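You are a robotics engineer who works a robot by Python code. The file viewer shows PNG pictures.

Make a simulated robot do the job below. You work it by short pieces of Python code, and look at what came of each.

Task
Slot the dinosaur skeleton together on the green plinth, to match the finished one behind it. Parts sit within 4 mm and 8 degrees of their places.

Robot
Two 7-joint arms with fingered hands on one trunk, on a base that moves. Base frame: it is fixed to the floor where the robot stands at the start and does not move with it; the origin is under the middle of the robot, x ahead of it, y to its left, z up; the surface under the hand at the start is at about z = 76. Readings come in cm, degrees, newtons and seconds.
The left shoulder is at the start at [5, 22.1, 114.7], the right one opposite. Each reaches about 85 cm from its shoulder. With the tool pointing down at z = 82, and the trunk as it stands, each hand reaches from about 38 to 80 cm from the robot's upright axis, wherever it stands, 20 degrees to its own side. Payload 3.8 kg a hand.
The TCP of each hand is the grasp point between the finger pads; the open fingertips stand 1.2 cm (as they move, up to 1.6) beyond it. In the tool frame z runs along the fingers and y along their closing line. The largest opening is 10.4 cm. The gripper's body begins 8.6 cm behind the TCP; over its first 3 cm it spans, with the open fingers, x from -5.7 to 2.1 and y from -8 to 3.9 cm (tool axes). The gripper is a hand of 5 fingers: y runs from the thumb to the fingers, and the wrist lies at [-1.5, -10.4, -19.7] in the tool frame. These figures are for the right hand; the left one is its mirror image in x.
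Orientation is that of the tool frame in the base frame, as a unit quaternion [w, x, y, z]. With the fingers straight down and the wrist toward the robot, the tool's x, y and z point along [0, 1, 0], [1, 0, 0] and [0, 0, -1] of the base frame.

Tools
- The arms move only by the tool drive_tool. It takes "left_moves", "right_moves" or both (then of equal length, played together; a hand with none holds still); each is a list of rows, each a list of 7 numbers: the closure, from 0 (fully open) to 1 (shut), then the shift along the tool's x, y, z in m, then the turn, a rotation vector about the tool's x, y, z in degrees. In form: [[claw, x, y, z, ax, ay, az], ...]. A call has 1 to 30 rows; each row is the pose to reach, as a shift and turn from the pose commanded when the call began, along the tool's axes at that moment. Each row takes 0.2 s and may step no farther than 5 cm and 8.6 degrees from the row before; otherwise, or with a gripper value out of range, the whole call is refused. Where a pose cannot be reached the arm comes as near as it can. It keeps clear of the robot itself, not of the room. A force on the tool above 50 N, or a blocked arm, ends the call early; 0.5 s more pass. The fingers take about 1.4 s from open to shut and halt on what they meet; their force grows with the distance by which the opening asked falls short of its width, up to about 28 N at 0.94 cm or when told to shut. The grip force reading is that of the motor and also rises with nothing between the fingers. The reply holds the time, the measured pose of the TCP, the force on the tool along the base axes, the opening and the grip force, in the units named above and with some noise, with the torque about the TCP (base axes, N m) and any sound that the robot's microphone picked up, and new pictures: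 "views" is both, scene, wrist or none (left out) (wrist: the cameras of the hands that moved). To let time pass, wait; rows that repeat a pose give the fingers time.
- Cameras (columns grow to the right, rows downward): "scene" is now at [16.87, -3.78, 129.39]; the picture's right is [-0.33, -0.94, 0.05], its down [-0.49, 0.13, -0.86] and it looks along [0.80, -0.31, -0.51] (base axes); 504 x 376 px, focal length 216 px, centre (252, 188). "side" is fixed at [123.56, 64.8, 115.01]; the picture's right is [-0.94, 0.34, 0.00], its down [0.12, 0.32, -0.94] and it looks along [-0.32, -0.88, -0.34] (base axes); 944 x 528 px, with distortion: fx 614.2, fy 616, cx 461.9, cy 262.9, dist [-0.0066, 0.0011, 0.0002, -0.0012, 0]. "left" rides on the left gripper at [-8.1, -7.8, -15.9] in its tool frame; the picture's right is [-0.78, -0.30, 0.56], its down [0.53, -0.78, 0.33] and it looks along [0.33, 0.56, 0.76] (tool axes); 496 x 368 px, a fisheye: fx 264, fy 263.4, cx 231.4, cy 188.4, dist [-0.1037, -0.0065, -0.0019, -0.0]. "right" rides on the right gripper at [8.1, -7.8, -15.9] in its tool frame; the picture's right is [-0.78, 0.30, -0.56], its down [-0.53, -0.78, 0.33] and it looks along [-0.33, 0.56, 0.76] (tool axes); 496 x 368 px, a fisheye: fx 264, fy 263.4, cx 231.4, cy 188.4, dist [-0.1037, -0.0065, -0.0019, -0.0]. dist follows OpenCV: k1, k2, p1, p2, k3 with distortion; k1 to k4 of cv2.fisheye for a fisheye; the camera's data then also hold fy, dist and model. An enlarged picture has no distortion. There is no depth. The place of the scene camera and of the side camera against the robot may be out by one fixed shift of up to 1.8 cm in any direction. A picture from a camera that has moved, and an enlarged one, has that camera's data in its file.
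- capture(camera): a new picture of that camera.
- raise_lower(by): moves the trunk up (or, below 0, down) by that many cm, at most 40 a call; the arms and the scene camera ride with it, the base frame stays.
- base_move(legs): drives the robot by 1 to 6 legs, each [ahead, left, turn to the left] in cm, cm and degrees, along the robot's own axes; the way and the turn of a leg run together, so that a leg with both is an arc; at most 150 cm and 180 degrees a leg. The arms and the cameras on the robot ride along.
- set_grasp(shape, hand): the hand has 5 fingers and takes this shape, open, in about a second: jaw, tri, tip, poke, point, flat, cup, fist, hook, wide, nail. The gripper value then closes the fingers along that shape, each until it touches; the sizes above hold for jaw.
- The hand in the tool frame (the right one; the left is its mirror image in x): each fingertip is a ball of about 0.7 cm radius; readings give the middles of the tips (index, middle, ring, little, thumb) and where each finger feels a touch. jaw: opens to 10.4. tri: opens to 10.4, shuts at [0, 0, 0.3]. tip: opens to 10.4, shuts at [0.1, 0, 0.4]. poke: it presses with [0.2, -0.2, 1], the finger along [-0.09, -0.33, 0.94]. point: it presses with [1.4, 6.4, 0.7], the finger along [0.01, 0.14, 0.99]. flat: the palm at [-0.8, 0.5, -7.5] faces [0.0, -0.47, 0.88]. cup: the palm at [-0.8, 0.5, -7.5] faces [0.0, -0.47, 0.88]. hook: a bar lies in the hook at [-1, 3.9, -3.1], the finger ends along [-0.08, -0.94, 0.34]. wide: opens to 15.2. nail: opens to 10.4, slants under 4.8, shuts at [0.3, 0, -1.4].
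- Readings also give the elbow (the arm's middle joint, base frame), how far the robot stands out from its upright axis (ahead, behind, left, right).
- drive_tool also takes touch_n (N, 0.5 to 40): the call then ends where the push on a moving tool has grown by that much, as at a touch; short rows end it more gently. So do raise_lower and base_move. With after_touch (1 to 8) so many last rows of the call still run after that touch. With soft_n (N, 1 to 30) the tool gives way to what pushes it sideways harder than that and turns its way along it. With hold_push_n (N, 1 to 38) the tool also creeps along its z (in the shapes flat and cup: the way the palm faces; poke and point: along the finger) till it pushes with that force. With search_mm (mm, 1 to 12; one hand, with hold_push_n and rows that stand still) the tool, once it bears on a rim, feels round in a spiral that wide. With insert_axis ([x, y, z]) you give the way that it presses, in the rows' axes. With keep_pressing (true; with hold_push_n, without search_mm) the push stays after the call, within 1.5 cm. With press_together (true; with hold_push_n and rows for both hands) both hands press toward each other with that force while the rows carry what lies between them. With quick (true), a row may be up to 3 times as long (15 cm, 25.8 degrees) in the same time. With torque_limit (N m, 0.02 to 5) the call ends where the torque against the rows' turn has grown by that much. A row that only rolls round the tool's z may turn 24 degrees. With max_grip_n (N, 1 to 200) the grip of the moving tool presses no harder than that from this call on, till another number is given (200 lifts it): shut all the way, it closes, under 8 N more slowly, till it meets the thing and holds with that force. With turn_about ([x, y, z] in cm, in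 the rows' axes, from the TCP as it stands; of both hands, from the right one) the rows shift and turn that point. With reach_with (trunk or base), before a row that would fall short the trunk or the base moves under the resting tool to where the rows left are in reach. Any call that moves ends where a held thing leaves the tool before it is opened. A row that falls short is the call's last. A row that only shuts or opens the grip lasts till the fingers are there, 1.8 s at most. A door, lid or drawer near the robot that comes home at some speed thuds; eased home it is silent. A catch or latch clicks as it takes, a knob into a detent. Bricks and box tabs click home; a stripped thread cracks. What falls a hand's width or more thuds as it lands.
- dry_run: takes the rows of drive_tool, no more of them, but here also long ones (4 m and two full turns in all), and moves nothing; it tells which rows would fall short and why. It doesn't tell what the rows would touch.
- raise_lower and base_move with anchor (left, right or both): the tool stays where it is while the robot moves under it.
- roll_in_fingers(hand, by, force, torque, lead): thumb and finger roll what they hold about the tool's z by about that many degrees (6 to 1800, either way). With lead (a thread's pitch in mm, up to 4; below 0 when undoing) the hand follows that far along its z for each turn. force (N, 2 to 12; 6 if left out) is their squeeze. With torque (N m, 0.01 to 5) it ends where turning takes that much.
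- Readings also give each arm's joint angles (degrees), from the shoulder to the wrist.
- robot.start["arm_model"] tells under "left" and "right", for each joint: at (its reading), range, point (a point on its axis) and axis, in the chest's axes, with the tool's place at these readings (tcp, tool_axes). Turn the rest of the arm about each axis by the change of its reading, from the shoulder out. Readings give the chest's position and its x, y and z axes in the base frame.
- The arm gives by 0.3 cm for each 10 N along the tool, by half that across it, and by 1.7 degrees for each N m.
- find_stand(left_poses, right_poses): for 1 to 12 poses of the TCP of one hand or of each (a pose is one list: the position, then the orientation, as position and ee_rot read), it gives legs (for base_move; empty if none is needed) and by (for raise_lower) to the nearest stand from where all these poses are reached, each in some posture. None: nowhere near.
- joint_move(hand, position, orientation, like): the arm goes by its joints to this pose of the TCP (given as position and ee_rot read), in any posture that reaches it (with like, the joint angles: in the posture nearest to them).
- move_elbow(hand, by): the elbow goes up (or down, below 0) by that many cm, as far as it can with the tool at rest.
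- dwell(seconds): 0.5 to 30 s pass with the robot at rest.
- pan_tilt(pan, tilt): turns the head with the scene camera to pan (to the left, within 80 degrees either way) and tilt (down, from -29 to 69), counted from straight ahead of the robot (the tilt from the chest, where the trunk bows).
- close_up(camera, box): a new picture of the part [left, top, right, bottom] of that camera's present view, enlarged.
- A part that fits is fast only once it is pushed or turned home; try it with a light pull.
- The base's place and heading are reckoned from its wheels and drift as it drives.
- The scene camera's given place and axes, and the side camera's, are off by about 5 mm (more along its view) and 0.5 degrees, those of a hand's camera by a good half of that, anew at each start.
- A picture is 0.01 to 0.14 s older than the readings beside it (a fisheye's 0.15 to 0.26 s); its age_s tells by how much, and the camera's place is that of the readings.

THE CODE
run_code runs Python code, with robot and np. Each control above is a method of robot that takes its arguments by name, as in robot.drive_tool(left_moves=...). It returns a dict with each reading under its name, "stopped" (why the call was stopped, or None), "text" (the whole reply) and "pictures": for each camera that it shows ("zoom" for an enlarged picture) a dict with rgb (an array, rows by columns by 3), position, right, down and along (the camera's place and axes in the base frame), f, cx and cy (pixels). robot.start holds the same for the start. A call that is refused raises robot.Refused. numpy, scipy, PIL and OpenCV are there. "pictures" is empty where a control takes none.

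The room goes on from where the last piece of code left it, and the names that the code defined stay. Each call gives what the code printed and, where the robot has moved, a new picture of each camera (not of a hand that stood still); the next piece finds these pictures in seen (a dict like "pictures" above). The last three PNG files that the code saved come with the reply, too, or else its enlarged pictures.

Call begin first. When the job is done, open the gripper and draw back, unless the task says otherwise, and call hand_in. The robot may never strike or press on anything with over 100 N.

Request:
begin()

```text
The code runs in /workdir/runs/start0.
time_s: 0.0
left_position: [59.01, 8.79, 102.8]
left_ee_rot: [0.0, 0.707, 0.707, 0.0]
left_contact_force: [-0.3, -0.7, -1.2]
left_moment: [0.0, -0.05, 0.0]
left_finger_gap: 10.4
left_finger_force: 0.0
left_shape: jaw
left_fingertips: [[-0.62, 5.73, 0.22], [1.08, 5.91, 0.39], [2.76, 6.02, 0.02], [4.34, 5.69, -1.91], [-0.04, -5.84, 0.14]]
left_joint angles: [60.4, 5.3, -23.9, 96.6, 11.5, -108.3, 25.7]
left_elbow: [29.65, 23.69, 99.14]
right_position: [41.38, -27.4, 108.26]
right_ee_rot: [0.0, 0.707, 0.707, 0.0]
right_contact_force: [0.1, 0.3, 0.2]
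right_moment: [0.0, 0.02, 0.01]
right_finger_gap: 10.37
right_finger_force: 0.0
right_shape: jaw
right_fingertips: [[0.54, 5.83, 0.26], [-1.06, 5.87, 0.37], [-2.8, 5.89, 0.05], [-4.22, 5.71, -1.89], [-0.01, -5.91, 0.2]]
right_joint angles: [21.1, 107.1, 9.7, 133.8, 91.1, -68.4, 48.7]
right_elbow: [5.84, -50.1, 124.23]
trunk travel left (down, up): [-22.5, 23.1]
robot x, y, heading: [0.12, 0.3, -0.2]
stands out: [66.6, 37.8, 34.1, 57.6]
chest position: [1.16, -0.0, 115.22]
chest axes: [[0.99, 0.0, -0.1411], [0.0, 1.0, 0.0001], [0.1411, -0.0001, 0.99]]
head pan, tilt: [-19.6, 23.0]
at 0 s; pictures: scene, right, left, side
```

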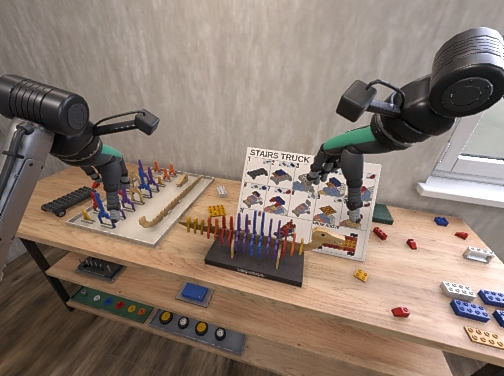

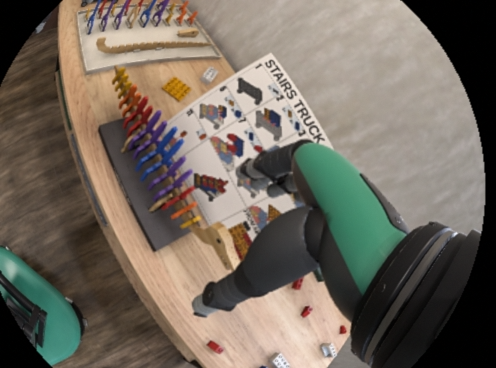

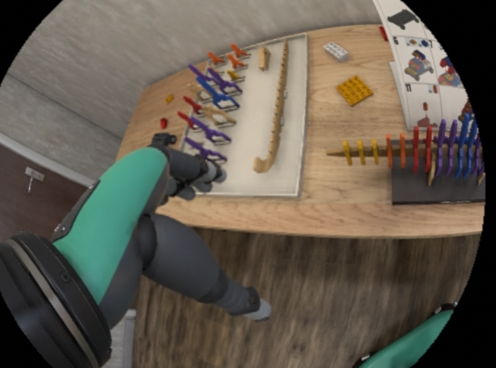

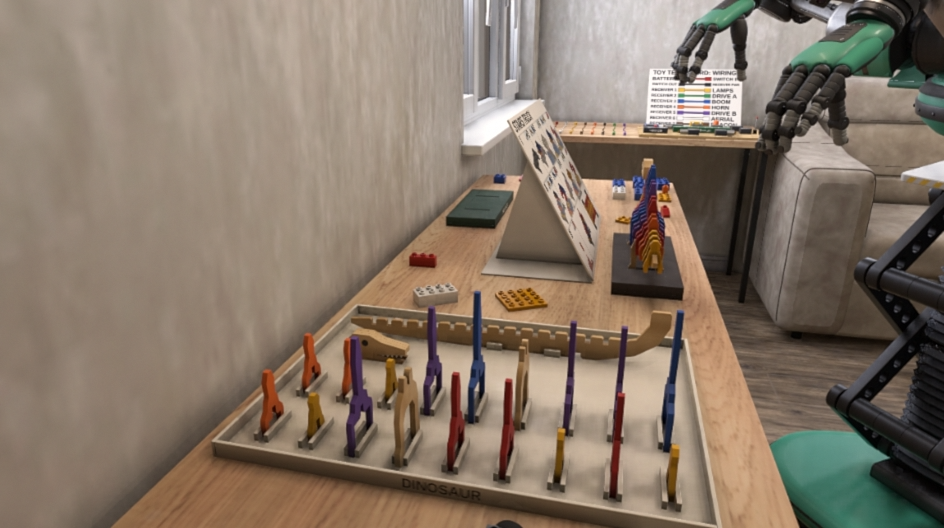

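```python
import cv2, json
from PIL import Image
print(robot.start.keys())
print(robot.start['arm_model'])
r=robot.close_up(camera='side',box=[420,140,720,320]); print(r['text'])
Image.fromarray(r['pictures']['zoom']['rgb']).save('a.png')
r=robot.close_up(camera='side',box=[200,270,730,528])
Image.fromarray(r['pictures']['zoom']['rgb']).save('b.png')
r=robot.close_up(camera='scene',box=[170,180,400,300])
Image.fromarray(r['pictures']['zoom']['rgb']).save('c.png')
print({k:v for k,v in r['pictures']['zoom'].items() if k!='rgb'}, r['pictures']['zoom']['rgb'].shape)
```

```text
dict_keys(['stopped', 'text', 'time_s', 'left_position', 'left_ee_rot', 'left_contact_force', 'left_moment', 'left_finger_gap', 'left_finger_force', 'left_shape', 'left_fingertips', 'left_joint angles', 'left_elbow', 'right_position', 'right_ee_rot', 'right_contact_force', 'right_moment', 'right_finger_gap', 'right_finger_force', 'right_shape', 'right_fingertips', 'right_joint angles', 'right_elbow', 'trunk travel left (down, up)', 'robot x, y, heading', 'stands out', 'chest position', 'chest axes', 'head pan, tilt', 'pictures', 'arm_model'])
{'left': {'at': [60.36, 5.33, -23.88, 96.62, 11.46, -108.32, 25.67], 'range': [[-66.0, 170.0], [-23.0, 147.0], [-147.0, 147.0], [2.0, 144.0], [-164.0, 164.0], [-115.0, 115.0], [-172.0, 172.0]], 'point': [[3.97, 15.22, 0.02], [3.97, 22.12, 0.02], [11.55, 22.93, -4.29], [30.68, 23.64, -12.06], [37.39, 19.46, -4.55], [45.91, 10.29, 13.91], [49.8, 10.3, 10.03]], 'axis': [[0.0, -1.0, 0.0001], [0.4944, 0.0001, 0.8693], [-0.8655, -0.0929, 0.4922], [-0.1263, -0.9105, -0.3938], [-0.3818, 0.411, -0.8278], [-0.3056, -0.9014, -0.3066], [-0.7081, -0.0002, 0.7062]], 'slides': [False, False, False, False, False, False, False], 'tcp': [59.02, 8.8, -4.15], 'tool_axes': [[-0.0004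, 1.0, -0.0001], [0.9901, 0.0004, 0.1405], [0.1405, -0.0001, -0.9901]]}, 'right': {'at': [21.05, 107.08, 9.72, 133.84, 91.09, -68.35, 48.66], 'range': [[-66.0, 170.0], [-23.0, 147.0], [-147.0, 147.0], [2.0, 144.0], [-164.0, 164.0], [-115.0, 115.0], [-172.0, 172.0]], 'point': [[3.97, -15.2, 0.02], [3.97, -22.1, 0.02], [3.04, -30.48, 2.43], [3.44, -49.87, 9.52], [12.27, -44.48, 12.97], [27.76, -28.92, 16.86], [31.66, -28.92, 12.98]], 'axis': [[0.0, -1.0, 0.0001], [-0.9332, 0.0, -0.3594], [-0.1056, -0.9559, 0.2741], [-0.4962, 0.2895, 0.8185], [0.6947, 0.6978, 0.1744], [0.5301, -0.6605, 0.5317], [0.7082, 0.0, -0.706]], 'slides': [False, False, False, False, False, False, False], 'tcp': [40.88, -27.42, -1.2], 'tool_axes': [[-0.0001, 1.0, 0.0], [0.99, 0.0001, 0.1407], [0.1407, 0.0, -0.99]]}}
2.91 times; it has an f, cx and cy of its own
{'position': array([ 16.87,  -3.78, 129.39]), 'right': array([-0.3314, -0.9423,  0.0471]), 'down': array([-0.4938,  0.1306, -0.8597]), 'along': array([ 0.804 , -0.3081, -0.5086]), 'f': 474.5, 'cx': 179.7, 'cy': 74.1, 'age_s': 0.097} (376, 504, 3)
at 0 s; pictures: a.png, b.png, c.png
```

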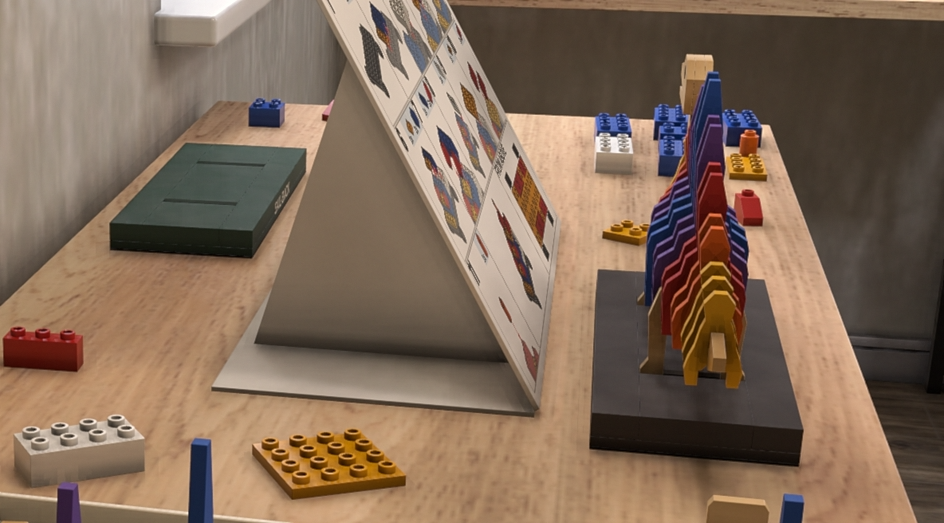

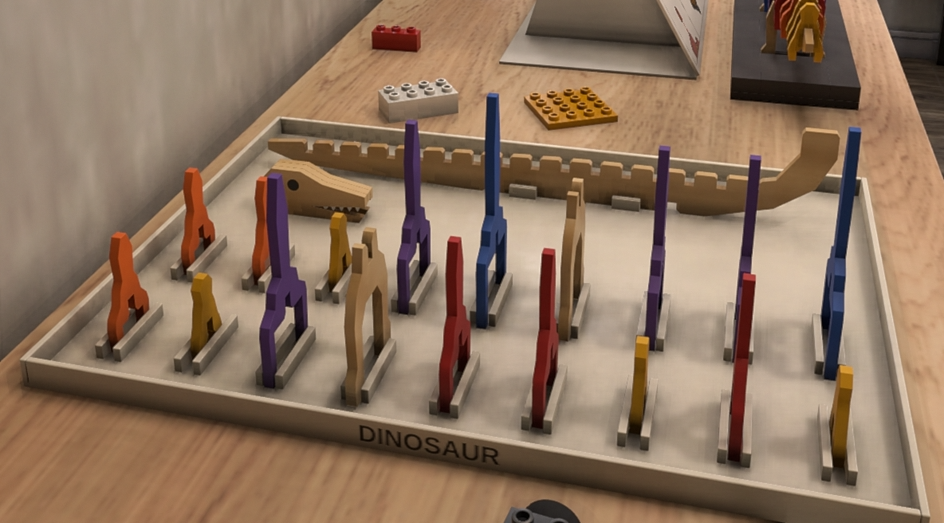

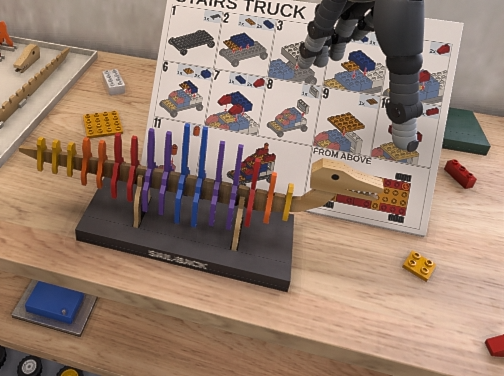

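```python
lib = r'''
import numpy as np, cv2
from PIL import Image, ImageDraw
from scipy.spatial.transform import Rotation as Rot
np.set_printoptions(precision=2, suppress=True, linewidth=160)
def ray(p,u,v):
    if 'dist' in p and p.get('dist') is not None:
        K=np.array([[p['f'],0,p['cx']],[0,p.get('fy',p['f']),p['cy']],[0,0,1.]])
        pt=np.array([[[u,v]]],float)
        D=np.array(p['dist'],float)
        if len(D)==4: x,y=cv2.fisheye.undistortPoints(pt,K,D)[0,0]
        else: x,y=cv2.undistortPoints(pt,K,D)[0,0]
    else:
        x=(u-p['cx'])/p['f']; y=(v-p['cy'])/p['f']
    d=np.array(p['along'])+x*np.array(p['right'])+y*np.array(p['down'])
    return np.array(p['position'],float), d/np.linalg.norm(d)
def onz(p,u,v,z):
    o,d=ray(p,u,v); return o+d*(z-o[2])/d[2]
def onplane(p,u,v,pt,n):
    o,d=ray(p,u,v); return o+d*((np.array(pt)-o)@n)/(d@n)
def proj(p,X):
    X=np.atleast_2d(np.array(X,float))-np.array(p['position'])
    c=np.stack([X@np.array(p['right']),X@np.array(p['down']),X@np.array(p['along'])],1)
    if 'dist' in p and p.get('dist') is not None:
        K=np.array([[p['f'],0,p['cx']],[0,p.get('fy',p['f']),p['cy']],[0,0,1.]])
        D=np.array(p['dist'],float)
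        if len(D)==4: return cv2.fisheye.projectPoints(c[None],np.zeros(3),np.zeros(3),K,D)[0][0]
        return cv2.projectPoints(c,np.zeros(3),np.zeros(3),K,D)[0][:,0]
    return np.stack([p['cx']+p['f']*c[:,0]/c[:,2],p['cy']+p['f']*c[:,1]/c[:,2]],1)
def tri(obs):
    A=np.zeros((3,3));b=np.zeros(3);rs=[]
    for p,u,v in obs:
        o,d=ray(p,u,v);M=np.eye(3)-np.outer(d,d);A+=M;b+=M@o;rs.append((o,M))
    X=np.linalg.solve(A,b)
    return X,[round(float(np.linalg.norm(M@(X-o))),2) for o,M in rs]
def save(p,name,scale=1):
    im=Image.fromarray(p['rgb'] if isinstance(p,dict) else p)
    if scale!=1: im=im.resize((int(im.width*scale),int(im.height*scale)),Image.LANCZOS)
    im.save(name)
def q2R(q): return Rot.from_quat([q[1],q[2],q[3],q[0]]).as_matrix()
def R2q(R):
    q=Rot.from_matrix(R).as_quat(); return [float(q[3]),float(q[0]),float(q[1]),float(q[2])]
'''
open('lib.py','w').write(lib); exec(lib)
S=robot.start['pictures']
for k in S: print(k,{a:b for a,b in S[k].items() if a!='rgb'})
sd=S['side']; sc=S['scene']
def zs(u,v): return (420+u/944*300, 140+v/528*180)
for n,uv,z in [('green fl',(446,226),76),('green fr',(496,228),76),('green br top',(515,191),78),('green bl top',(473,189),78),
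 ('sign base l',(482,274),76),('sign base r',(594,281),76),('dark near l',(611,293),76),('dark near r',(683,299),76),('dark far l',(613,234),78),('dark far r',(671,237),78),
 ('tray c1',(214,456),76),('tray c2',(358,305),78),('tray c3',(688,339),78),('table edge front',(790,520),76),('table edge front far',(673,184),76),('table back',(115,525),76),('table back far',(480,175),76)]:
    print(n,onz(sd,*uv,z))
for n,uv,z in [('dark fl',(205,265),76),('dark fr',(302,287),76),('sign br',(366,263),76),('green',(393,226),76),('table fl',(3,231),76),('table f',(500,356),76)]:
    print(n,onz(sc,*uv,z))
```

```text
scene {'position': array([ 16.87,  -3.78, 129.39]), 'right': array([-0.33, -0.94,  0.05]), 'down': array([-0.49,  0.13, -0.86]), 'along': array([ 0.8 , -0.31, -0.51]), 'f': 216.5, 'cx': 252.0, 'cy': 188.0, 'age_s': 0.097}
right {'position': array([ 33.54, -19.28, 124.16]), 'right': array([ 0.3 , -0.78,  0.56]), 'down': array([-0.78, -0.53, -0.33]), 'along': array([ 0.56, -0.33, -0.76]), 'f': 264.0, 'cx': 231.4, 'cy': 188.4, 'fy': 263.4, 'dist': array([-0.1 , -0.01, -0.  , -0.  ]), 'model': 'fisheye', 'age_s': 0.215}
left {'position': array([ 51.2 ,   0.72, 118.7 ]), 'right': array([-0.3 , -0.78, -0.56]), 'down': array([-0.78,  0.53, -0.33]), 'along': array([ 0.55,  0.34, -0.76]), 'f': 264.0, 'cx': 231.4, 'cy': 188.4, 'fy': 263.4, 'dist': array([-0.1 , -0.01, -0.  , -0.  ]), 'model': 'fisheye', 'age_s': 0.257}
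side {'position': array([123.56,  64.8 , 115.01]), 'right': array([-0.94,  0.34,  0.  ]), 'down': array([ 0.12,  0.32, -0.94]), 'along': array([-0.32, -0.88, -0.34]), 'f': 614.2, 'cx': 461.9, 'cy': 262.9, 'fy': 616.0, 'dist': array([-0.01,  0.  ,  0.  , -0.  ,  0.  ]), 'model': 'radial', 'age_s': 0.111}
green fl [ 81.81 -61.27  76.  ]
green fr [ 71.85 -56.01  76.  ]
green br top [ 56.55 -79.52  78.  ]
green bl top [ 66.13 -85.44  78.  ]
sign base l [ 85.36 -30.38  76.  ]
sign base r [ 68.33 -20.62  76.  ]
dark near l [ 68.55 -14.96  76.  ]
dark near r [58.98 -8.83 76.  ]
dark far l [ 53.61 -37.74  78.  ]
dark far r [ 43.72 -32.    78.  ]
tray c1 [129.46   8.05  76.  ]
tray c2 [109.53 -19.72  78.  ]
tray c3 [70.51  6.25 78.  ]
table edge front [82.24 34.52 76.  ]
table edge front far [  5.76 -79.9   76.  ]
table back [137.31  15.17  76.  ]
table back far [  54.15 -110.77   76.  ]
dark fl [62.21 -7.48 76.  ]
dark fr [ 46.94 -31.71  76.  ]
sign br [ 48.18 -55.63  76.  ]
green [ 59.45 -80.1   76.  ]
table fl [95.99 54.56 76.  ]
table f [ 18.83 -64.99  76.  ]
at 0 s; pictures: none, as the robot has not moved
```

```python
import time,datetime
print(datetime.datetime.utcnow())
ims=[]
for pan,tilt in [(-60,30),(30,30),(-20,60),(-78,10)]:
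    r=robot.pan_tilt(pan=pan,tilt=tilt); ims.append(r['pictures']['scene']['rgb'])
print(r['text'])
save(np.vstack([np.hstack(ims[:2]),np.hstack(ims[2:])]),'a.png',1.5)
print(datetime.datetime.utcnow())
```

```text
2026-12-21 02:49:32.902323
time_s: 6.8
left_position: [59.01, 8.79, 102.8]
left_ee_rot: [0.0, 0.707, 0.707, 0.0]
left_contact_force: [0.4, -0.8, -0.9]
left_moment: [0.01, 0.01, 0.01]
left_finger_gap: 10.4
left_finger_force: 0.0
left_shape: jaw
left_fingertips: [[-0.62, 5.73, 0.22], [1.08, 5.91, 0.39], [2.76, 6.02, 0.02], [4.34, 5.69, -1.91], [-0.04, -5.84, 0.14]]
left_joint angles: [60.4, 5.3, -23.9, 96.6, 11.5, -108.3, 25.7]
left_elbow: [29.65, 23.69, 99.14]
right_position: [41.37, -27.4, 108.26]
right_ee_rot: [0.0, 0.707, 0.707, 0.0]
right_contact_force: [-0.5, -0.1, 0.4]
right_moment: [-0.01, -0.04, 0.01]
right_finger_gap: 10.37
right_finger_force: 0.1
right_shape: jaw
right_fingertips: [[0.54, 5.83, 0.26], [-1.06, 5.87, 0.37], [-2.8, 5.89, 0.05], [-4.22, 5.71, -1.89], [-0.01, -5.91, 0.2]]
right_joint angles: [21.1, 107.1, 9.7, 133.8, 91.1, -68.4, 48.7]
right_elbow: [5.84, -50.1, 124.23]
trunk travel left (down, up): [-22.5, 23.1]
robot x, y, heading: [0.12, 0.3, -0.2]
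stands out: [66.6, 37.8, 34.1, 57.6]
chest position: [1.16, -0.0, 115.22]
chest axes: [[0.99, 0.0, -0.141], [0.0, 1.0, 0.0001], [0.141, -0.0001, 0.99]]
head pan, tilt: [-77.9, 10.0]
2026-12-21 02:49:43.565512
at 7 s; pictures: scene, side, a.png
```

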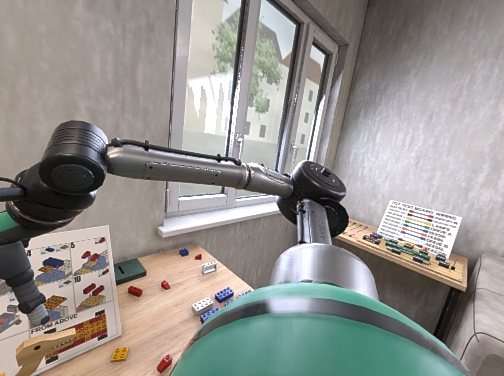

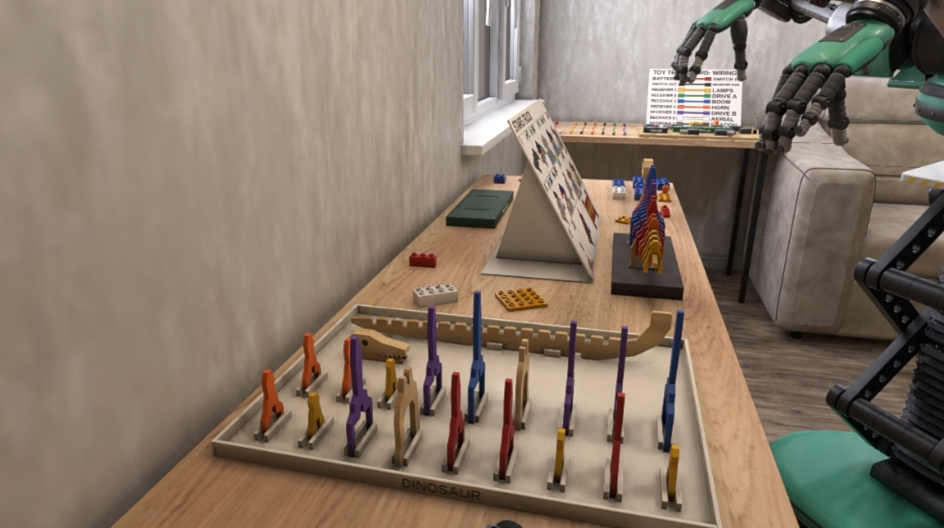

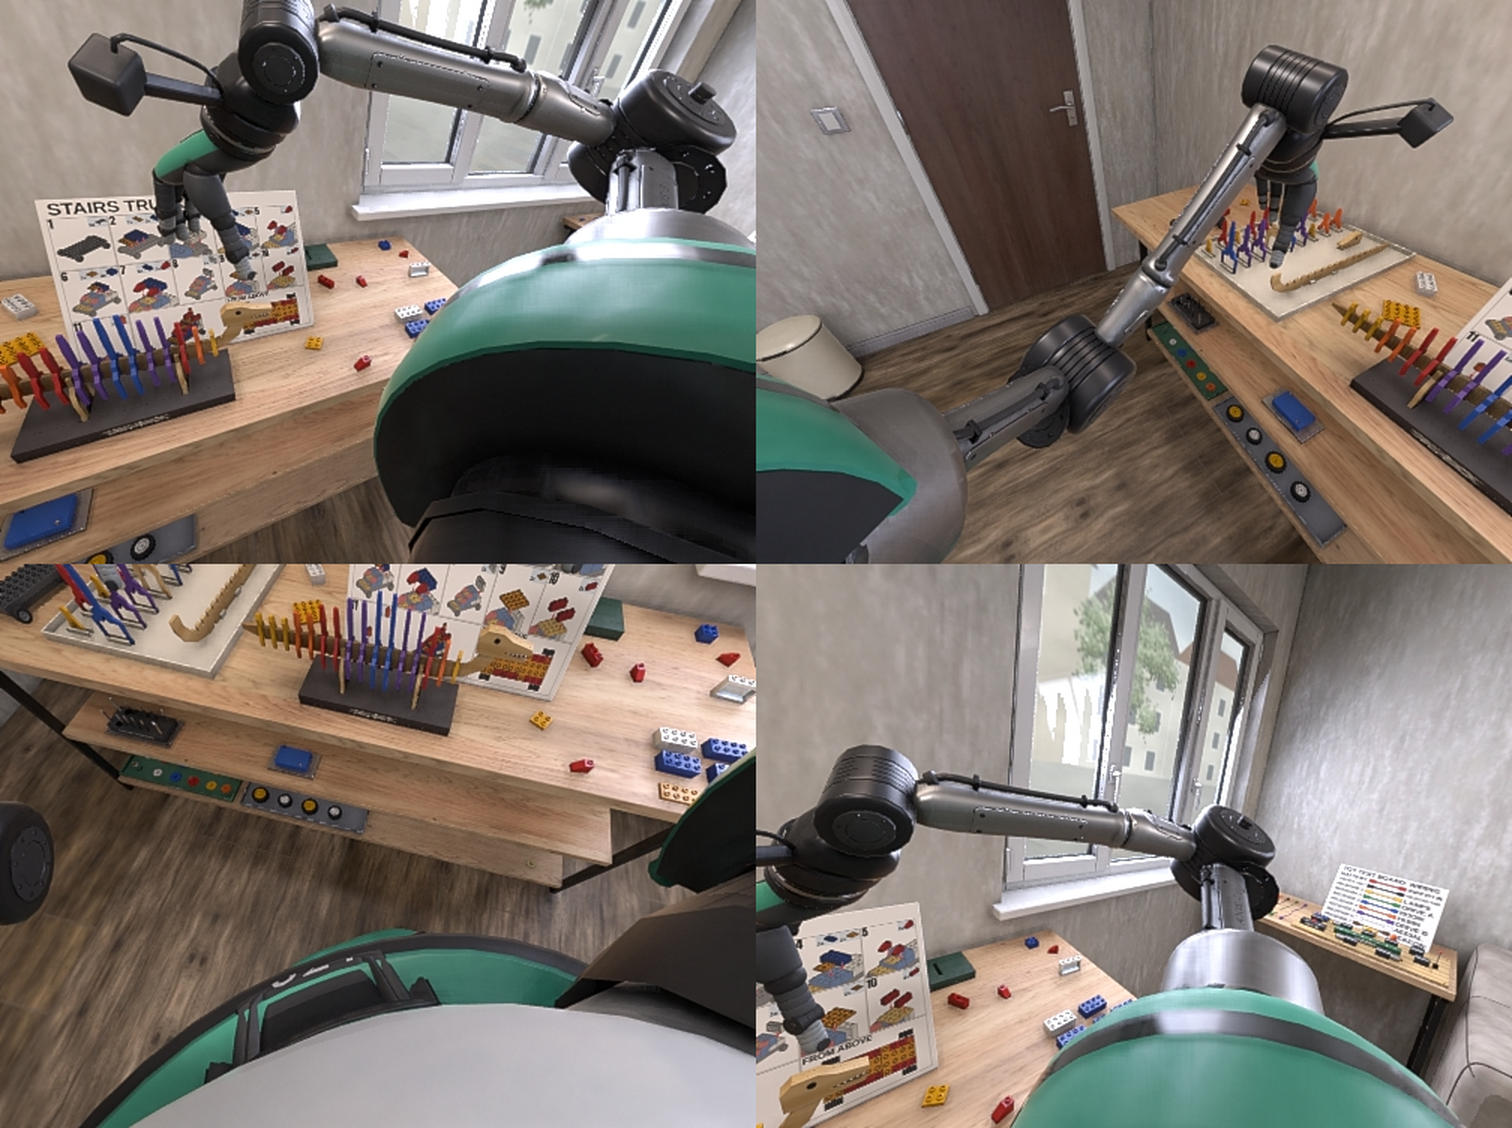

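```python
def zoom(cam,box,name=None,scale=1):
    r=robot.close_up(camera=cam,box=[float(b) for b in box]); p=r['pictures']['zoom']
    if name: save(p,name,scale)
    return p
z1=zoom('side',[340,290,500,380],'a.png')
z2=zoom('side',[520,295,690,390],'b.png')
z3=zoom('side',[410,160,570,250],'c.png')
```

```text
at 7 s; pictures: a.png, b.png, c.png
```

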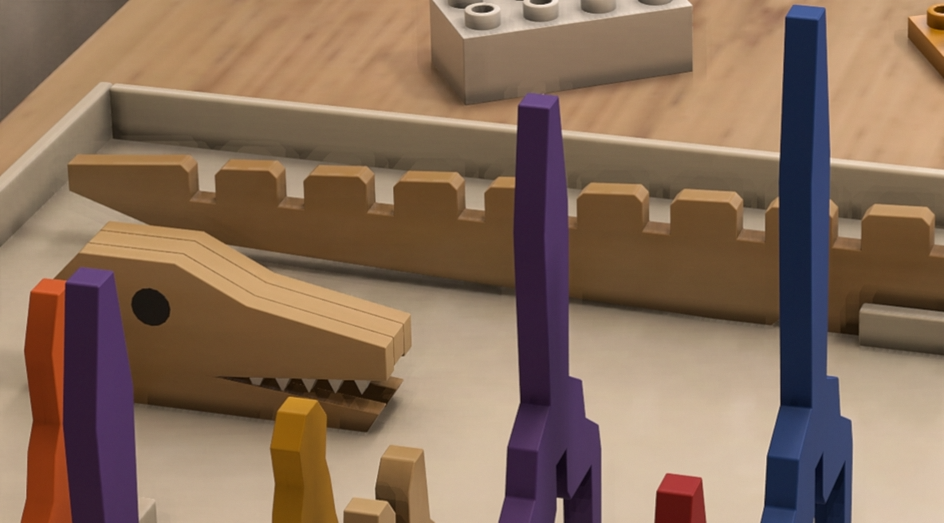

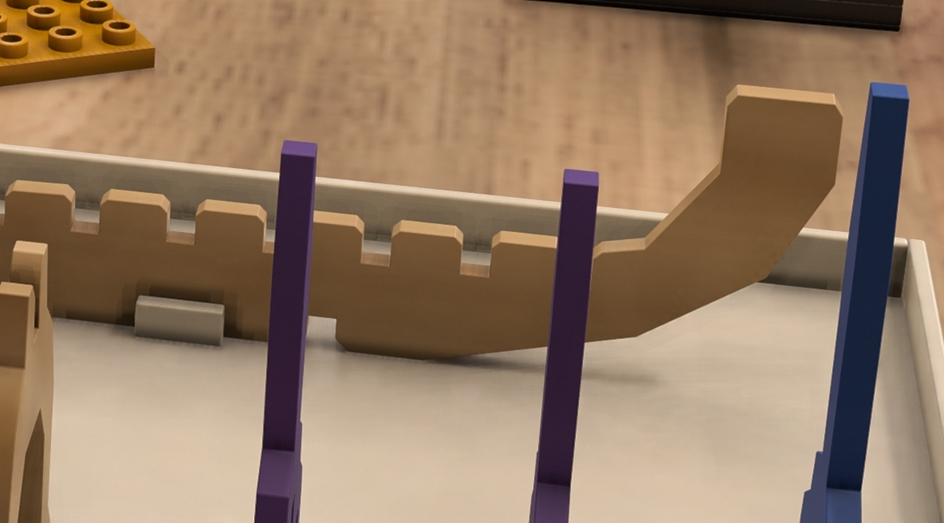

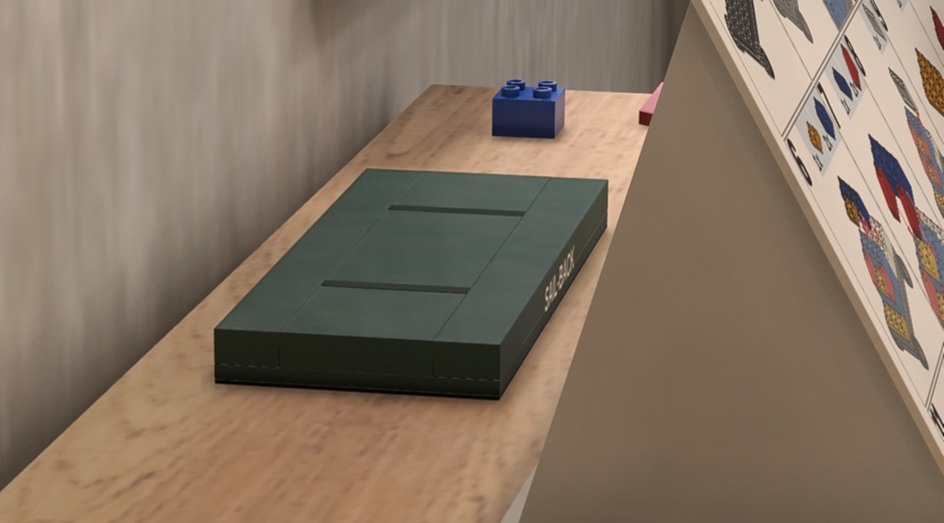

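```python
r=robot.raise_lower(by=18); print(r['text'])
r=robot.pan_tilt(pan=0,tilt=35)
r=robot.base_move(legs=[[0,0,-33]]); print(r['text'])
save(r['pictures']['scene'],'a.png',2)
```

```text
time_s: 9.5
left_position: [59.02, 8.76, 120.6]
left_ee_rot: [-0.001, 0.707, 0.707, -0.001]
left_contact_force: [0.0, 0.7, 0.2]
left_moment: [0.04, -0.01, -0.01]
left_finger_gap: 10.4
left_finger_force: 0.2
left_shape: jaw
left_fingertips: [[-0.62, 5.73, 0.22], [1.08, 5.91, 0.39], [2.76, 6.02, 0.02], [4.34, 5.69, -1.91], [-0.04, -5.84, 0.14]]
left_joint angles: [54.9, 1.2, -20.6, 86.6, 7.3, -102.7, 21.0]
left_elbow: [26.41, 21.6, 118.86]
right_position: [41.44, -27.41, 126.12]
right_ee_rot: [-0.002, 0.706, 0.708, -0.001]
right_contact_force: [-0.1, -0.9, -0.8]
right_moment: [-0.02, -0.04, 0.01]
right_finger_gap: 10.37
right_finger_force: 0.0
right_shape: jaw
right_fingertips: [[0.54, 5.83, 0.26], [-1.06, 5.87, 0.37], [-2.8, 5.89, 0.05], [-4.22, 5.71, -1.89], [-0.01, -5.91, 0.2]]
right_joint angles: [-1.3, 114.3, 17.9, 127.2, 92.0, -60.5, 48.4]
right_elbow: [4.44, -48.29, 146.1]
trunk travel left (down, up): [-40.5, 5.1]
robot x, y, heading: [0.12, 0.3, -0.2]
stands out: [66.6, 37.8, 34.1, 56.3]
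chest position: [-2.69, -0.01, 133.33]
chest axes: [[1.0, 0.0, -0.0091], [0.0, 1.0, 0.0001], [0.0091, -0.0001, 1.0]]
head pan, tilt: [-78.0, 10.0]
time_s: 13.6
left_position: [53.97, -25.28, 120.79]
left_ee_rot: [-0.001, 0.881, 0.473, -0.001]
left_contact_force: [-0.1, -0.3, -0.1]
left_moment: [-0.02, -0.01, -0.02]
left_finger_gap: 10.4
left_finger_force: 0.0
left_shape: jaw
left_fingertips: [[-0.62, 5.73, 0.22], [1.08, 5.91, 0.39], [2.76, 6.02, 0.02], [4.34, 5.69, -1.91], [-0.04, -5.84, 0.14]]
left_joint angles: [55.1, 1.1, -20.6, 86.5, 7.3, -102.7, 21.0]
left_elbow: [34.01, 3.1, 118.92]
right_position: [19.43, -45.67, 126.24]
right_ee_rot: [-0.002, 0.881, 0.474, -0.001]
right_contact_force: [0.5, 0.8, -0.4]
right_moment: [-0.02, 0.01, 0.01]
right_finger_gap: 10.37
right_finger_force: 0.1
right_shape: jaw
right_fingertips: [[0.54, 5.83, 0.26], [-1.06, 5.87, 0.37], [-2.8, 5.89, 0.05], [-4.22, 5.71, -1.89], [-0.01, -5.91, 0.2]]
right_joint angles: [-1.2, 114.3, 18.0, 127.1, 92.2, -60.6, 48.3]
right_elbow: [-22.84, -42.63, 146.33]
trunk travel left (down, up): [-40.3, 5.3]
robot x, y, heading: [-0.03, -0.02, -33.8]
stands out: [66.6, 37.4, 32.8, 56.2]
chest position: [-2.25, 1.55, 133.27]
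chest axes: [[0.8332, -0.5529, -0.009], [0.553, 0.8332, -0.0003], [0.0076, -0.0047, 1.0]]
head pan, tilt: [0.0, 35.0]
at 14 s; pictures: scene, right, left, side, a.png
```

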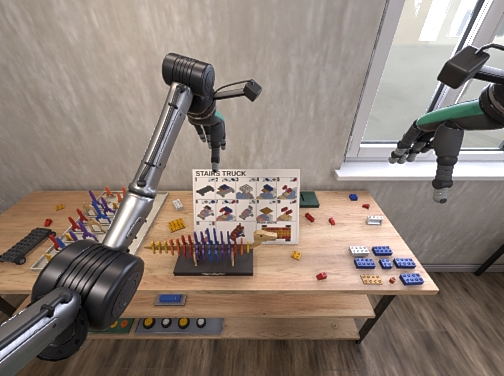

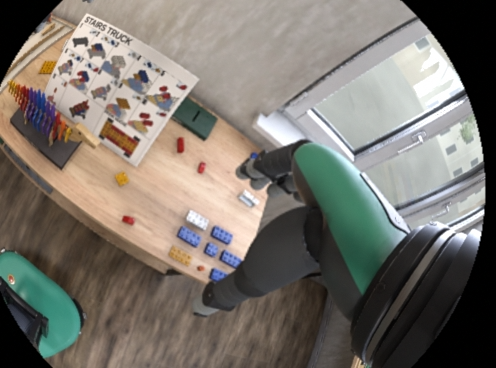

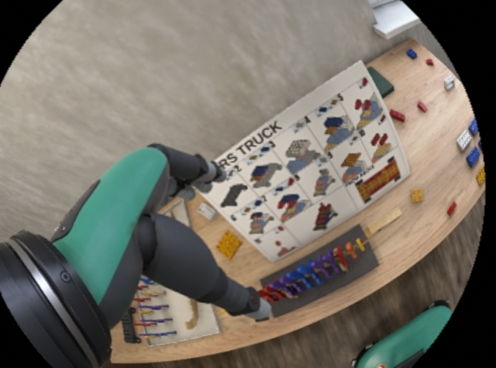

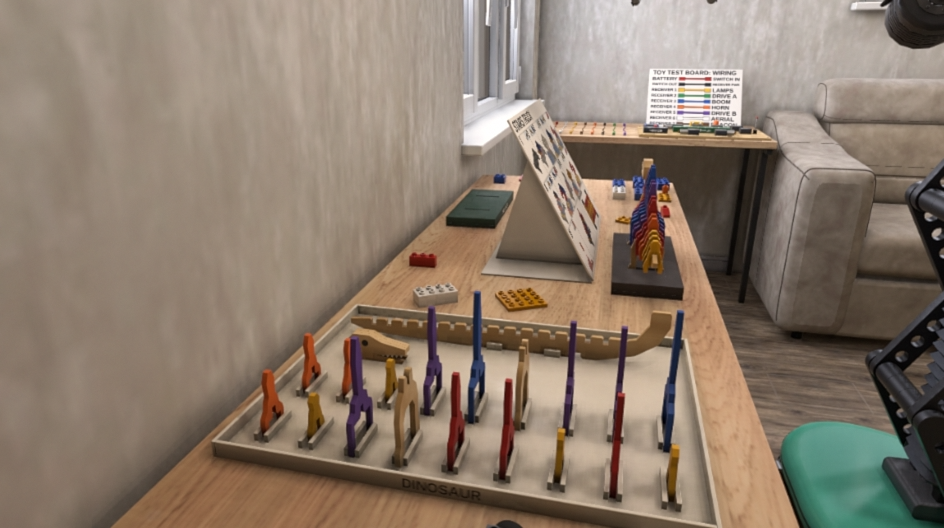

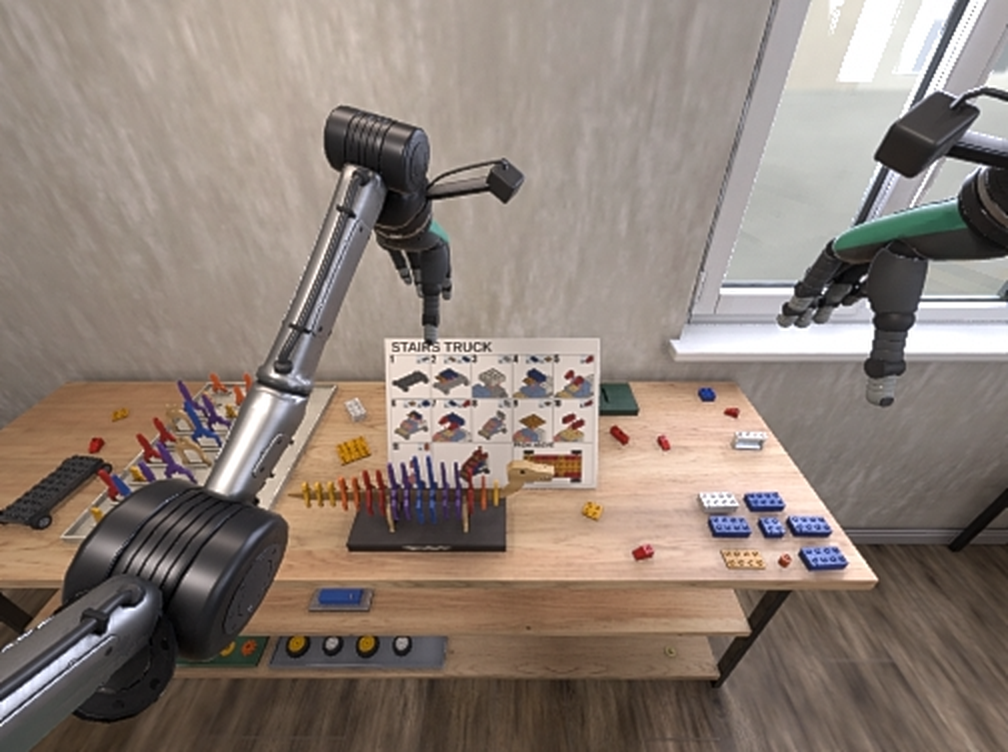

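```python
sc=seen['scene']; print({a:b for a,b in sc.items() if a!='rgb'}); print({a:b for a,b in seen['side'].items() if a!='rgb'})
TH=-33.6
RT=Rot.from_euler('z',TH,degrees=True).as_matrix()   # T->base
def toT(X): return np.array(X)@RT
def frT(X): return np.array(X)@RT.T
for n,uv,z in [('tab fr',(878,580),76),('tab f',(270,578),76),('tab f0',(10,577),76),('tab br',(735,382),76),('tab bl',(68,382),76),('dark fl',(348,551),76),('dark fr',(506,551),76),('sign br',(599,488),76),('green fr',(639,415),76),('tray fl',(62,540),76),('tray br',(337,387),77.5)]:
    print(n,toT(onz(sc,uv[0]/2,uv[1]/2,z)))
s0=S['scene']
for n,o in [('sign tl',[(sc,386/2,339/2),(sd,506,120),(s0,247,148)]),('sign tr',[(sc,599/2,338/2),(sd,541,99.5),(s0,381,163)]),('sign br',[(sc,599/2,488/2),(s0,366,263)]),('dark fl',[(sc,348/2,551/2),(sd,683,299)]),('green fr top',[(sc,639/2,407/2),(sd,513,190.5)]),('sill',[(sc,671/2,341/2),(sd,462,145)])]:
    X,e=tri(o);print(n,toT(X),e)
print('side cam',toT(sd['position']),toT(sd['along']))
for n,uv,z in [('green bl',(214,384),76),('green fl',(499,399),76),('green fr top',(608,180),78.2),('green br top',(366,169),78.2),('tab back',(0,490),76),('tab back corner',(433,85),76)]:
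    print(n,toT(onz(z3,*uv,z)))
for z in [20,25,30,35,40]: print(z,toT(onz(sd,779,450,z)))
```

```text
{'position': array([  9.18,  -6.06, 147.17]), 'right': array([-0.55, -0.83,  0.  ]), 'down': array([-0.48,  0.32, -0.81]), 'along': array([ 0.68, -0.45, -0.58]), 'f': 216.5, 'cx': 252.0, 'cy': 188.0, 'age_s': 0.103}
{'position': array([123.56,  64.79, 115.01]), 'right': array([-0.94,  0.34,  0.  ]), 'down': array([ 0.12,  0.32, -0.94]), 'along': array([-0.32, -0.88, -0.34]), 'f': 614.2, 'cx': 461.9, 'cy': 262.9, 'fy': 616.0, 'dist': array([-0.01,  0.  ,  0.  , -0.  ,  0.  ]), 'model': 'radial', 'age_s': 0.117}
tab fr [ 50.9  -63.75  76.  ]
tab f [51.23 40.05 76.  ]
tab f0 [51.39 84.68 76.  ]
tab br [107.92 -64.13  76.  ]
tab bl [107.82 120.99  76.  ]
dark fl [56.31 28.2  76.  ]
dark fr [56.32 -0.35 76.  ]
sign br [ 70.71 -19.72  76.  ]
green fr [ 93.9  -33.91  76.  ]
tray fl [58.53 81.7  76.  ]
tray br [103.56  44.68  77.5 ]
sign tl [ 84.13  23.55 103.51] [0.49, 0.36, 0.38]
sign tr [ 83.78 -18.18 103.89] [0.48, 1.09, 0.76]
sign br [ 70.67 -19.63  76.15] [0.09, 0.09]
dark fl [54.85 27.75 77.3 ] [0.56, 0.56]
green fr top [ 91.79 -32.72  79.29] [0.82, 0.82]
sill [107.85 -43.48  88.58] [0.58, 0.58]
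side cam [ 67.06 122.35 115.01] [ 0.22 -0.91 -0.34]
green bl [102.08  -5.67  76.  ]
green fl [91.01 -6.3  76.  ]
green fr top [ 91.38 -34.01  78.2 ]
green br top [102.44 -33.56  78.2 ]
tab back [105.94   8.84  76.  ]
tab back corner [105.5  -63.12  76.  ]
20 [ 20.77 -19.95  20.  ]
25 [ 23.2  -12.46  25.  ]
30 [25.64 -4.98 30.  ]
35 [28.08  2.51 35.  ]
40 [30.51 10.   40.  ]
at 14 s; pictures: none, as the robot has not moved
```

```python
lib2 = r'''
TH=-33.6
RT=Rot.from_euler('z',TH,degrees=True).as_matrix()
def toT(X): return np.array(X,float)@RT
def frT(X): return np.array(X,float)@RT.T
ST={'r':None}
def upd(r):
    ST['r']=r; return r
def pose(h,r=None):
    r=r or ST['r']
    q=np.array(r[h+'_ee_rot'],float); q/=np.linalg.norm(q)
    return toT(r[h+'_position']), RT.T@q2R(q)
def camT(p):
    q=dict(p)
    for k in ['position','right','down','along']: q[k]=toT(p[k])
    return q
def zoom(cam,box,name=None,scale=1):
    r=robot.close_up(camera=cam,box=[float(b) for b in box]); p=camT(r['pictures']['zoom'])
    if name: save(p,name,scale)
    return p
def cap(cam,name=None,scale=1):
    r=robot.capture(camera=cam); p=camT(r['pictures'][cam])
    if name: save(p,name,scale)
    return p
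def basepose(r=None):
    r=r or ST['r']; b=r['robot x, y, heading']; P=toT([b[0],b[1],0]); return np.array([P[0],P[1],b[2]-TH])
def show(h=None,r=None):
    r=r or ST['r']
    for hh in ([h] if h else ['left','right']):
        P,R=pose(hh,r)
        print(hh,'P',P,'y',R[:,1],'z',R[:,2],'F',toT(r[hh+'_contact_force']),'gap',r[hh+'_finger_gap'],'gf',r[hh+'_finger_force'],'q',r[hh+'_joint angles'],'elb',toT(r[hh+'_elbow']))
    print('base',basepose(r),'chest',toT(r['chest position']),'trunk',r['trunk travel left (down, up)'],'t',r['time_s'],'stopped',r['stopped'])
def Rtool(yaw,tx=0,ty=0):
    # z down, y along heading yaw (T frame), then turned about the tool's own x and y
    a=np.radians(yaw); y=np.array([np.cos(a),np.sin(a),0]); z=np.array([0,0,-1.]); x=np.cross(y,z)
    return np.stack([x,y,z],1)@Rot.from_euler('XY',[tx,ty],degrees=True).as_matrix()
GR={'left':0.,'right':0.}
def mkrows(h,P1,R1=None,g=None,step=3.,astep=6.,hold=0,P0R0=None):
    P0,R0=P0R0 or pose(h)
    if R1 is None: R1=R0
    if g is None: g=GR[h]
    d=R0.T@(np.array(P1,float)-P0); rv=np.degrees(Rot.from_matrix(R0.T@R1).as_rotvec())
    n=int(max(1,np.ceil(np.linalg.norm(d)/step),np.ceil(np.linalg.norm(rv)/astep)))
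    rows=[[float(g)]+list(map(float,d*i/n/100))+list(map(float,rv*i/n)) for i in range(1,n+1)]
    return rows+[rows[-1]]*hold
def drive(h,rows,**kw):
    GR[h]=rows[-1][0]
    return upd(robot.drive_tool(**{h+'_moves':rows},**kw))
def goto(h,P1,R1=None,g=None,step=3.,astep=6.,hold=0,**kw):
    P0,R0=pose(h)
    if R1 is None: R1=R0
    rows=mkrows(h,P1,R1,g,step,astep,hold)
    while len(rows)>30:
        r=drive(h,rows[:25],**kw)
        if r['stopped']: print('STOP',r['stopped']); return r
        rows=mkrows(h,P1,R1,g,step,astep,hold)
    r=drive(h,rows,**kw)
    if r['stopped']: print('STOP',r['stopped'])
    return r
def rel(h,d,rv=(0,0,0),g=None,step=1.,astep=4.,hold=0,**kw):
    P0,R0=pose(h)
    return goto(h,P0+np.array(d,float),Rot.from_rotvec(np.radians(rv)).as_matrix()@R0,g,step,astep,hold,**kw)
def grip(h,g,n=1,**kw): return drive(h,[[float(g),0,0,0,0,0,0]]*n,**kw)
def posel(P,R): return list(map(float,frT(P)))+R2q(RT@R)
def jmove(h,P,R,like=None):
    kw={} if like is None else {'like':list(map(float,like))}
    r=upd(robot.joint_move(hand=h,position=list(map(float,frT(P))),orientation=R2q(RT@R),**kw))
    if r['stopped']: print('STOP',r['stopped'])
    return r
def dry(h,P1,R1=None):
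    rows=mkrows(h,P1,R1,step=4.9,astep=8.5)
    if len(rows)>30: rows=[rows[int(i)] for i in np.linspace(0,len(rows)-1,30)]
    return robot.dry_run(**{h+'_moves':rows})
def base_to(X,Y,hd=0,**kw):
    b=basepose(); a=np.radians(b[2]); d=np.array([X-b[0],Y-b[1]])
    r=upd(robot.base_move(legs=[[float(d[0]*np.cos(a)+d[1]*np.sin(a)),float(-d[0]*np.sin(a)+d[1]*np.cos(a)),float(hd-b[2])]],**kw))
    if r['stopped']: print('STOP',r['stopped'])
    return r
def tile(ims,name,cols=2,scale=1):
    ims=[i['rgb'] if isinstance(i,dict) else i for i in ims]
    H=max(i.shape[0] for i in ims);W=max(i.shape[1] for i in ims)
    rows=(len(ims)+cols-1)//cols
    o=np.zeros((H*rows,W*cols,3),np.uint8)
    for k,i in enumerate(ims): o[(k//cols)*H:(k//cols)*H+i.shape[0],(k%cols)*W:(k%cols)*W+i.shape[1]]=i
    save(o,name,scale)
'''
open('lib2.py','w').write(lib2); exec(lib2)
upd(r); show()
a=zoom('scene',[140,215,224,278]); b=zoom('scene',[200,215,284,278])
tile([a,b],'a.png',2,1.9)
print({k:v for k,v in a.items() if k!='rgb'})
```

```text
left P [ 58.94   8.81 120.79] y [ 1.  0. -0.] z [-0. -0. -1.] F [ 0.08 -0.31 -0.1 ] gap 10.4 gf 0.0 q [55.1, 1.1, -20.6, 86.5, 7.3, -102.7, 21.0] elb [ 26.61  21.4  118.92]
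right P [ 41.46 -27.29 126.24] y [ 1.  0. -0.] z [-0.  0. -1.] F [-0.03  0.94 -0.4 ] gap 10.37 gf 0.1 q [-1.2, 114.3, 18.0, 127.1, 92.2, -60.6, 48.3] elb [  4.57 -48.15 146.33]
base [-0.01 -0.03 -0.2 ] chest [ -2.73   0.05 133.27] trunk [-40.3, 5.3] t 13.6 stopped None
{'position': array([ 11.  ,   0.03, 147.17]), 'right': array([ 0., -1.,  0.]), 'down': array([-0.58, -0.  , -0.81]), 'along': array([ 0.81, -0.  , -0.58]), 'f': 1292.4, 'cx': 669.8, 'cy': -161.1, 'age_s': 0.103}
at 14 s; pictures: a.png
```

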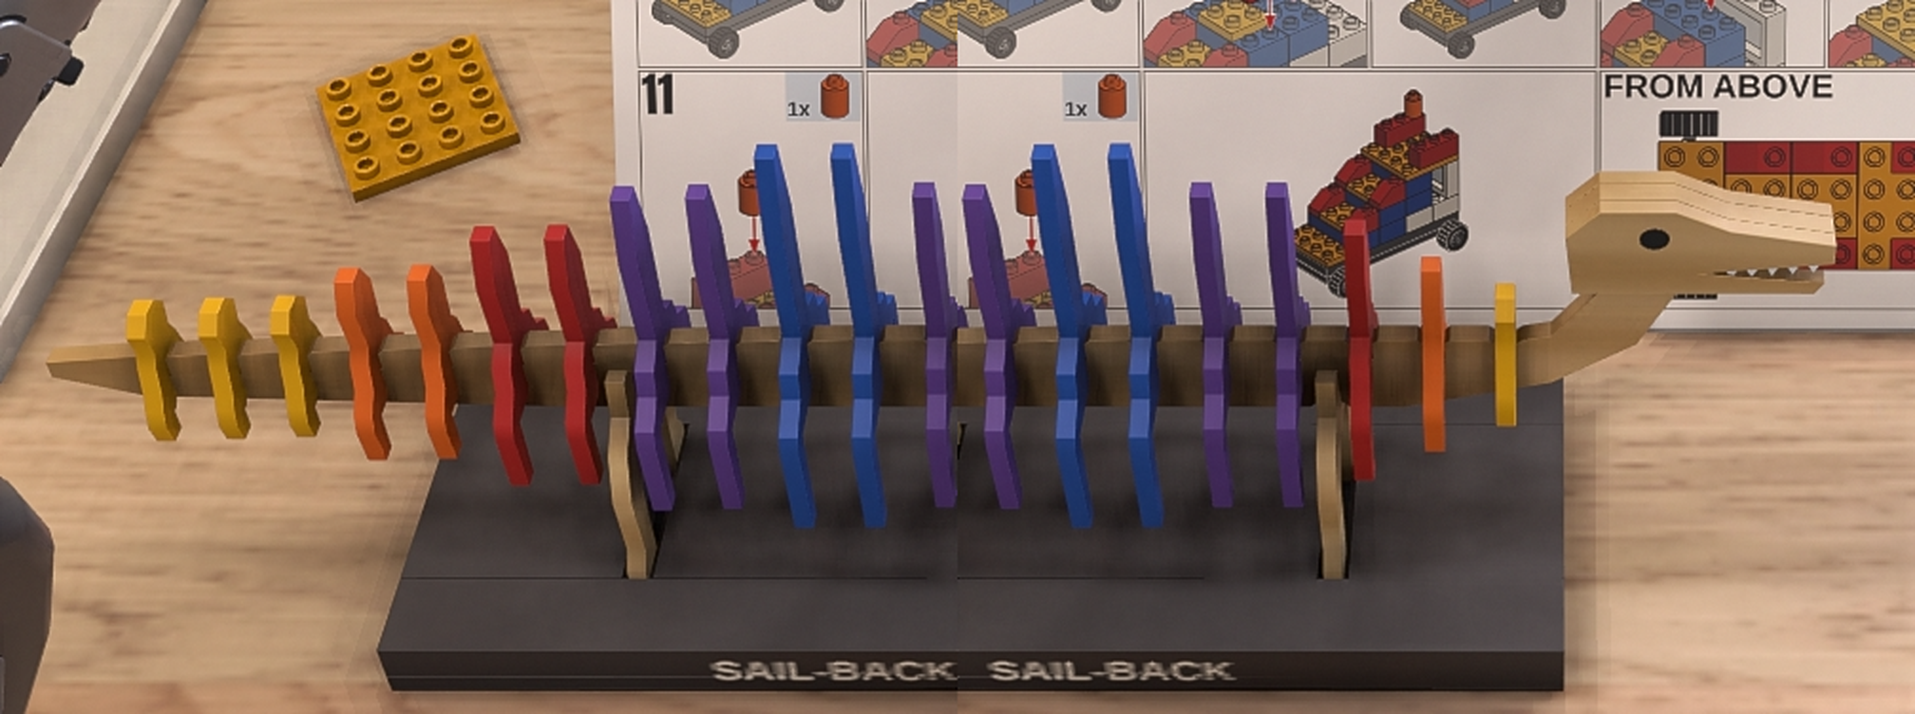

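```python
r=upd(robot.pan_tilt(pan=0,tilt=62))
sA=camT(r['pictures']['scene']); save(sA,'a.png',2)
zA=zoom('right',[0,170,270,368],'b.png',2)
r=upd(robot.raise_lower(by=-15)); show()
sB=cap('scene','c.png',2)
```

```text
left P [ 58.83   8.94 106.14] y [1. 0. 0.] z [ 0.  0. -1.] F [ 0.64  0.3  -0.4 ] gap 10.4 gf 0.0 q [57.0, -1.5, -17.8, 94.2, 2.9, -107.8, 18.6] elb [ 28.21  20.45 101.81]
right P [ 41.32 -27.28 111.5 ] y [1. 0. 0.] z [ 0.  0. -1.] F [-0.28 -0.3   0.3 ] gap 10.37 gf 0.0 q [12.8, 106.5, 15.4, 132.2, 90.1, -68.7, 48.7] elb [  6.13 -49.58 127.34]
base [-0.01 -0.03 -0.1 ] chest [  0.07  -0.01 118.23] trunk [-25.3, 20.3] t 17.3 stopped None
at 17 s; pictures: scene, right, left, side, a.png, b.png, c.png
```

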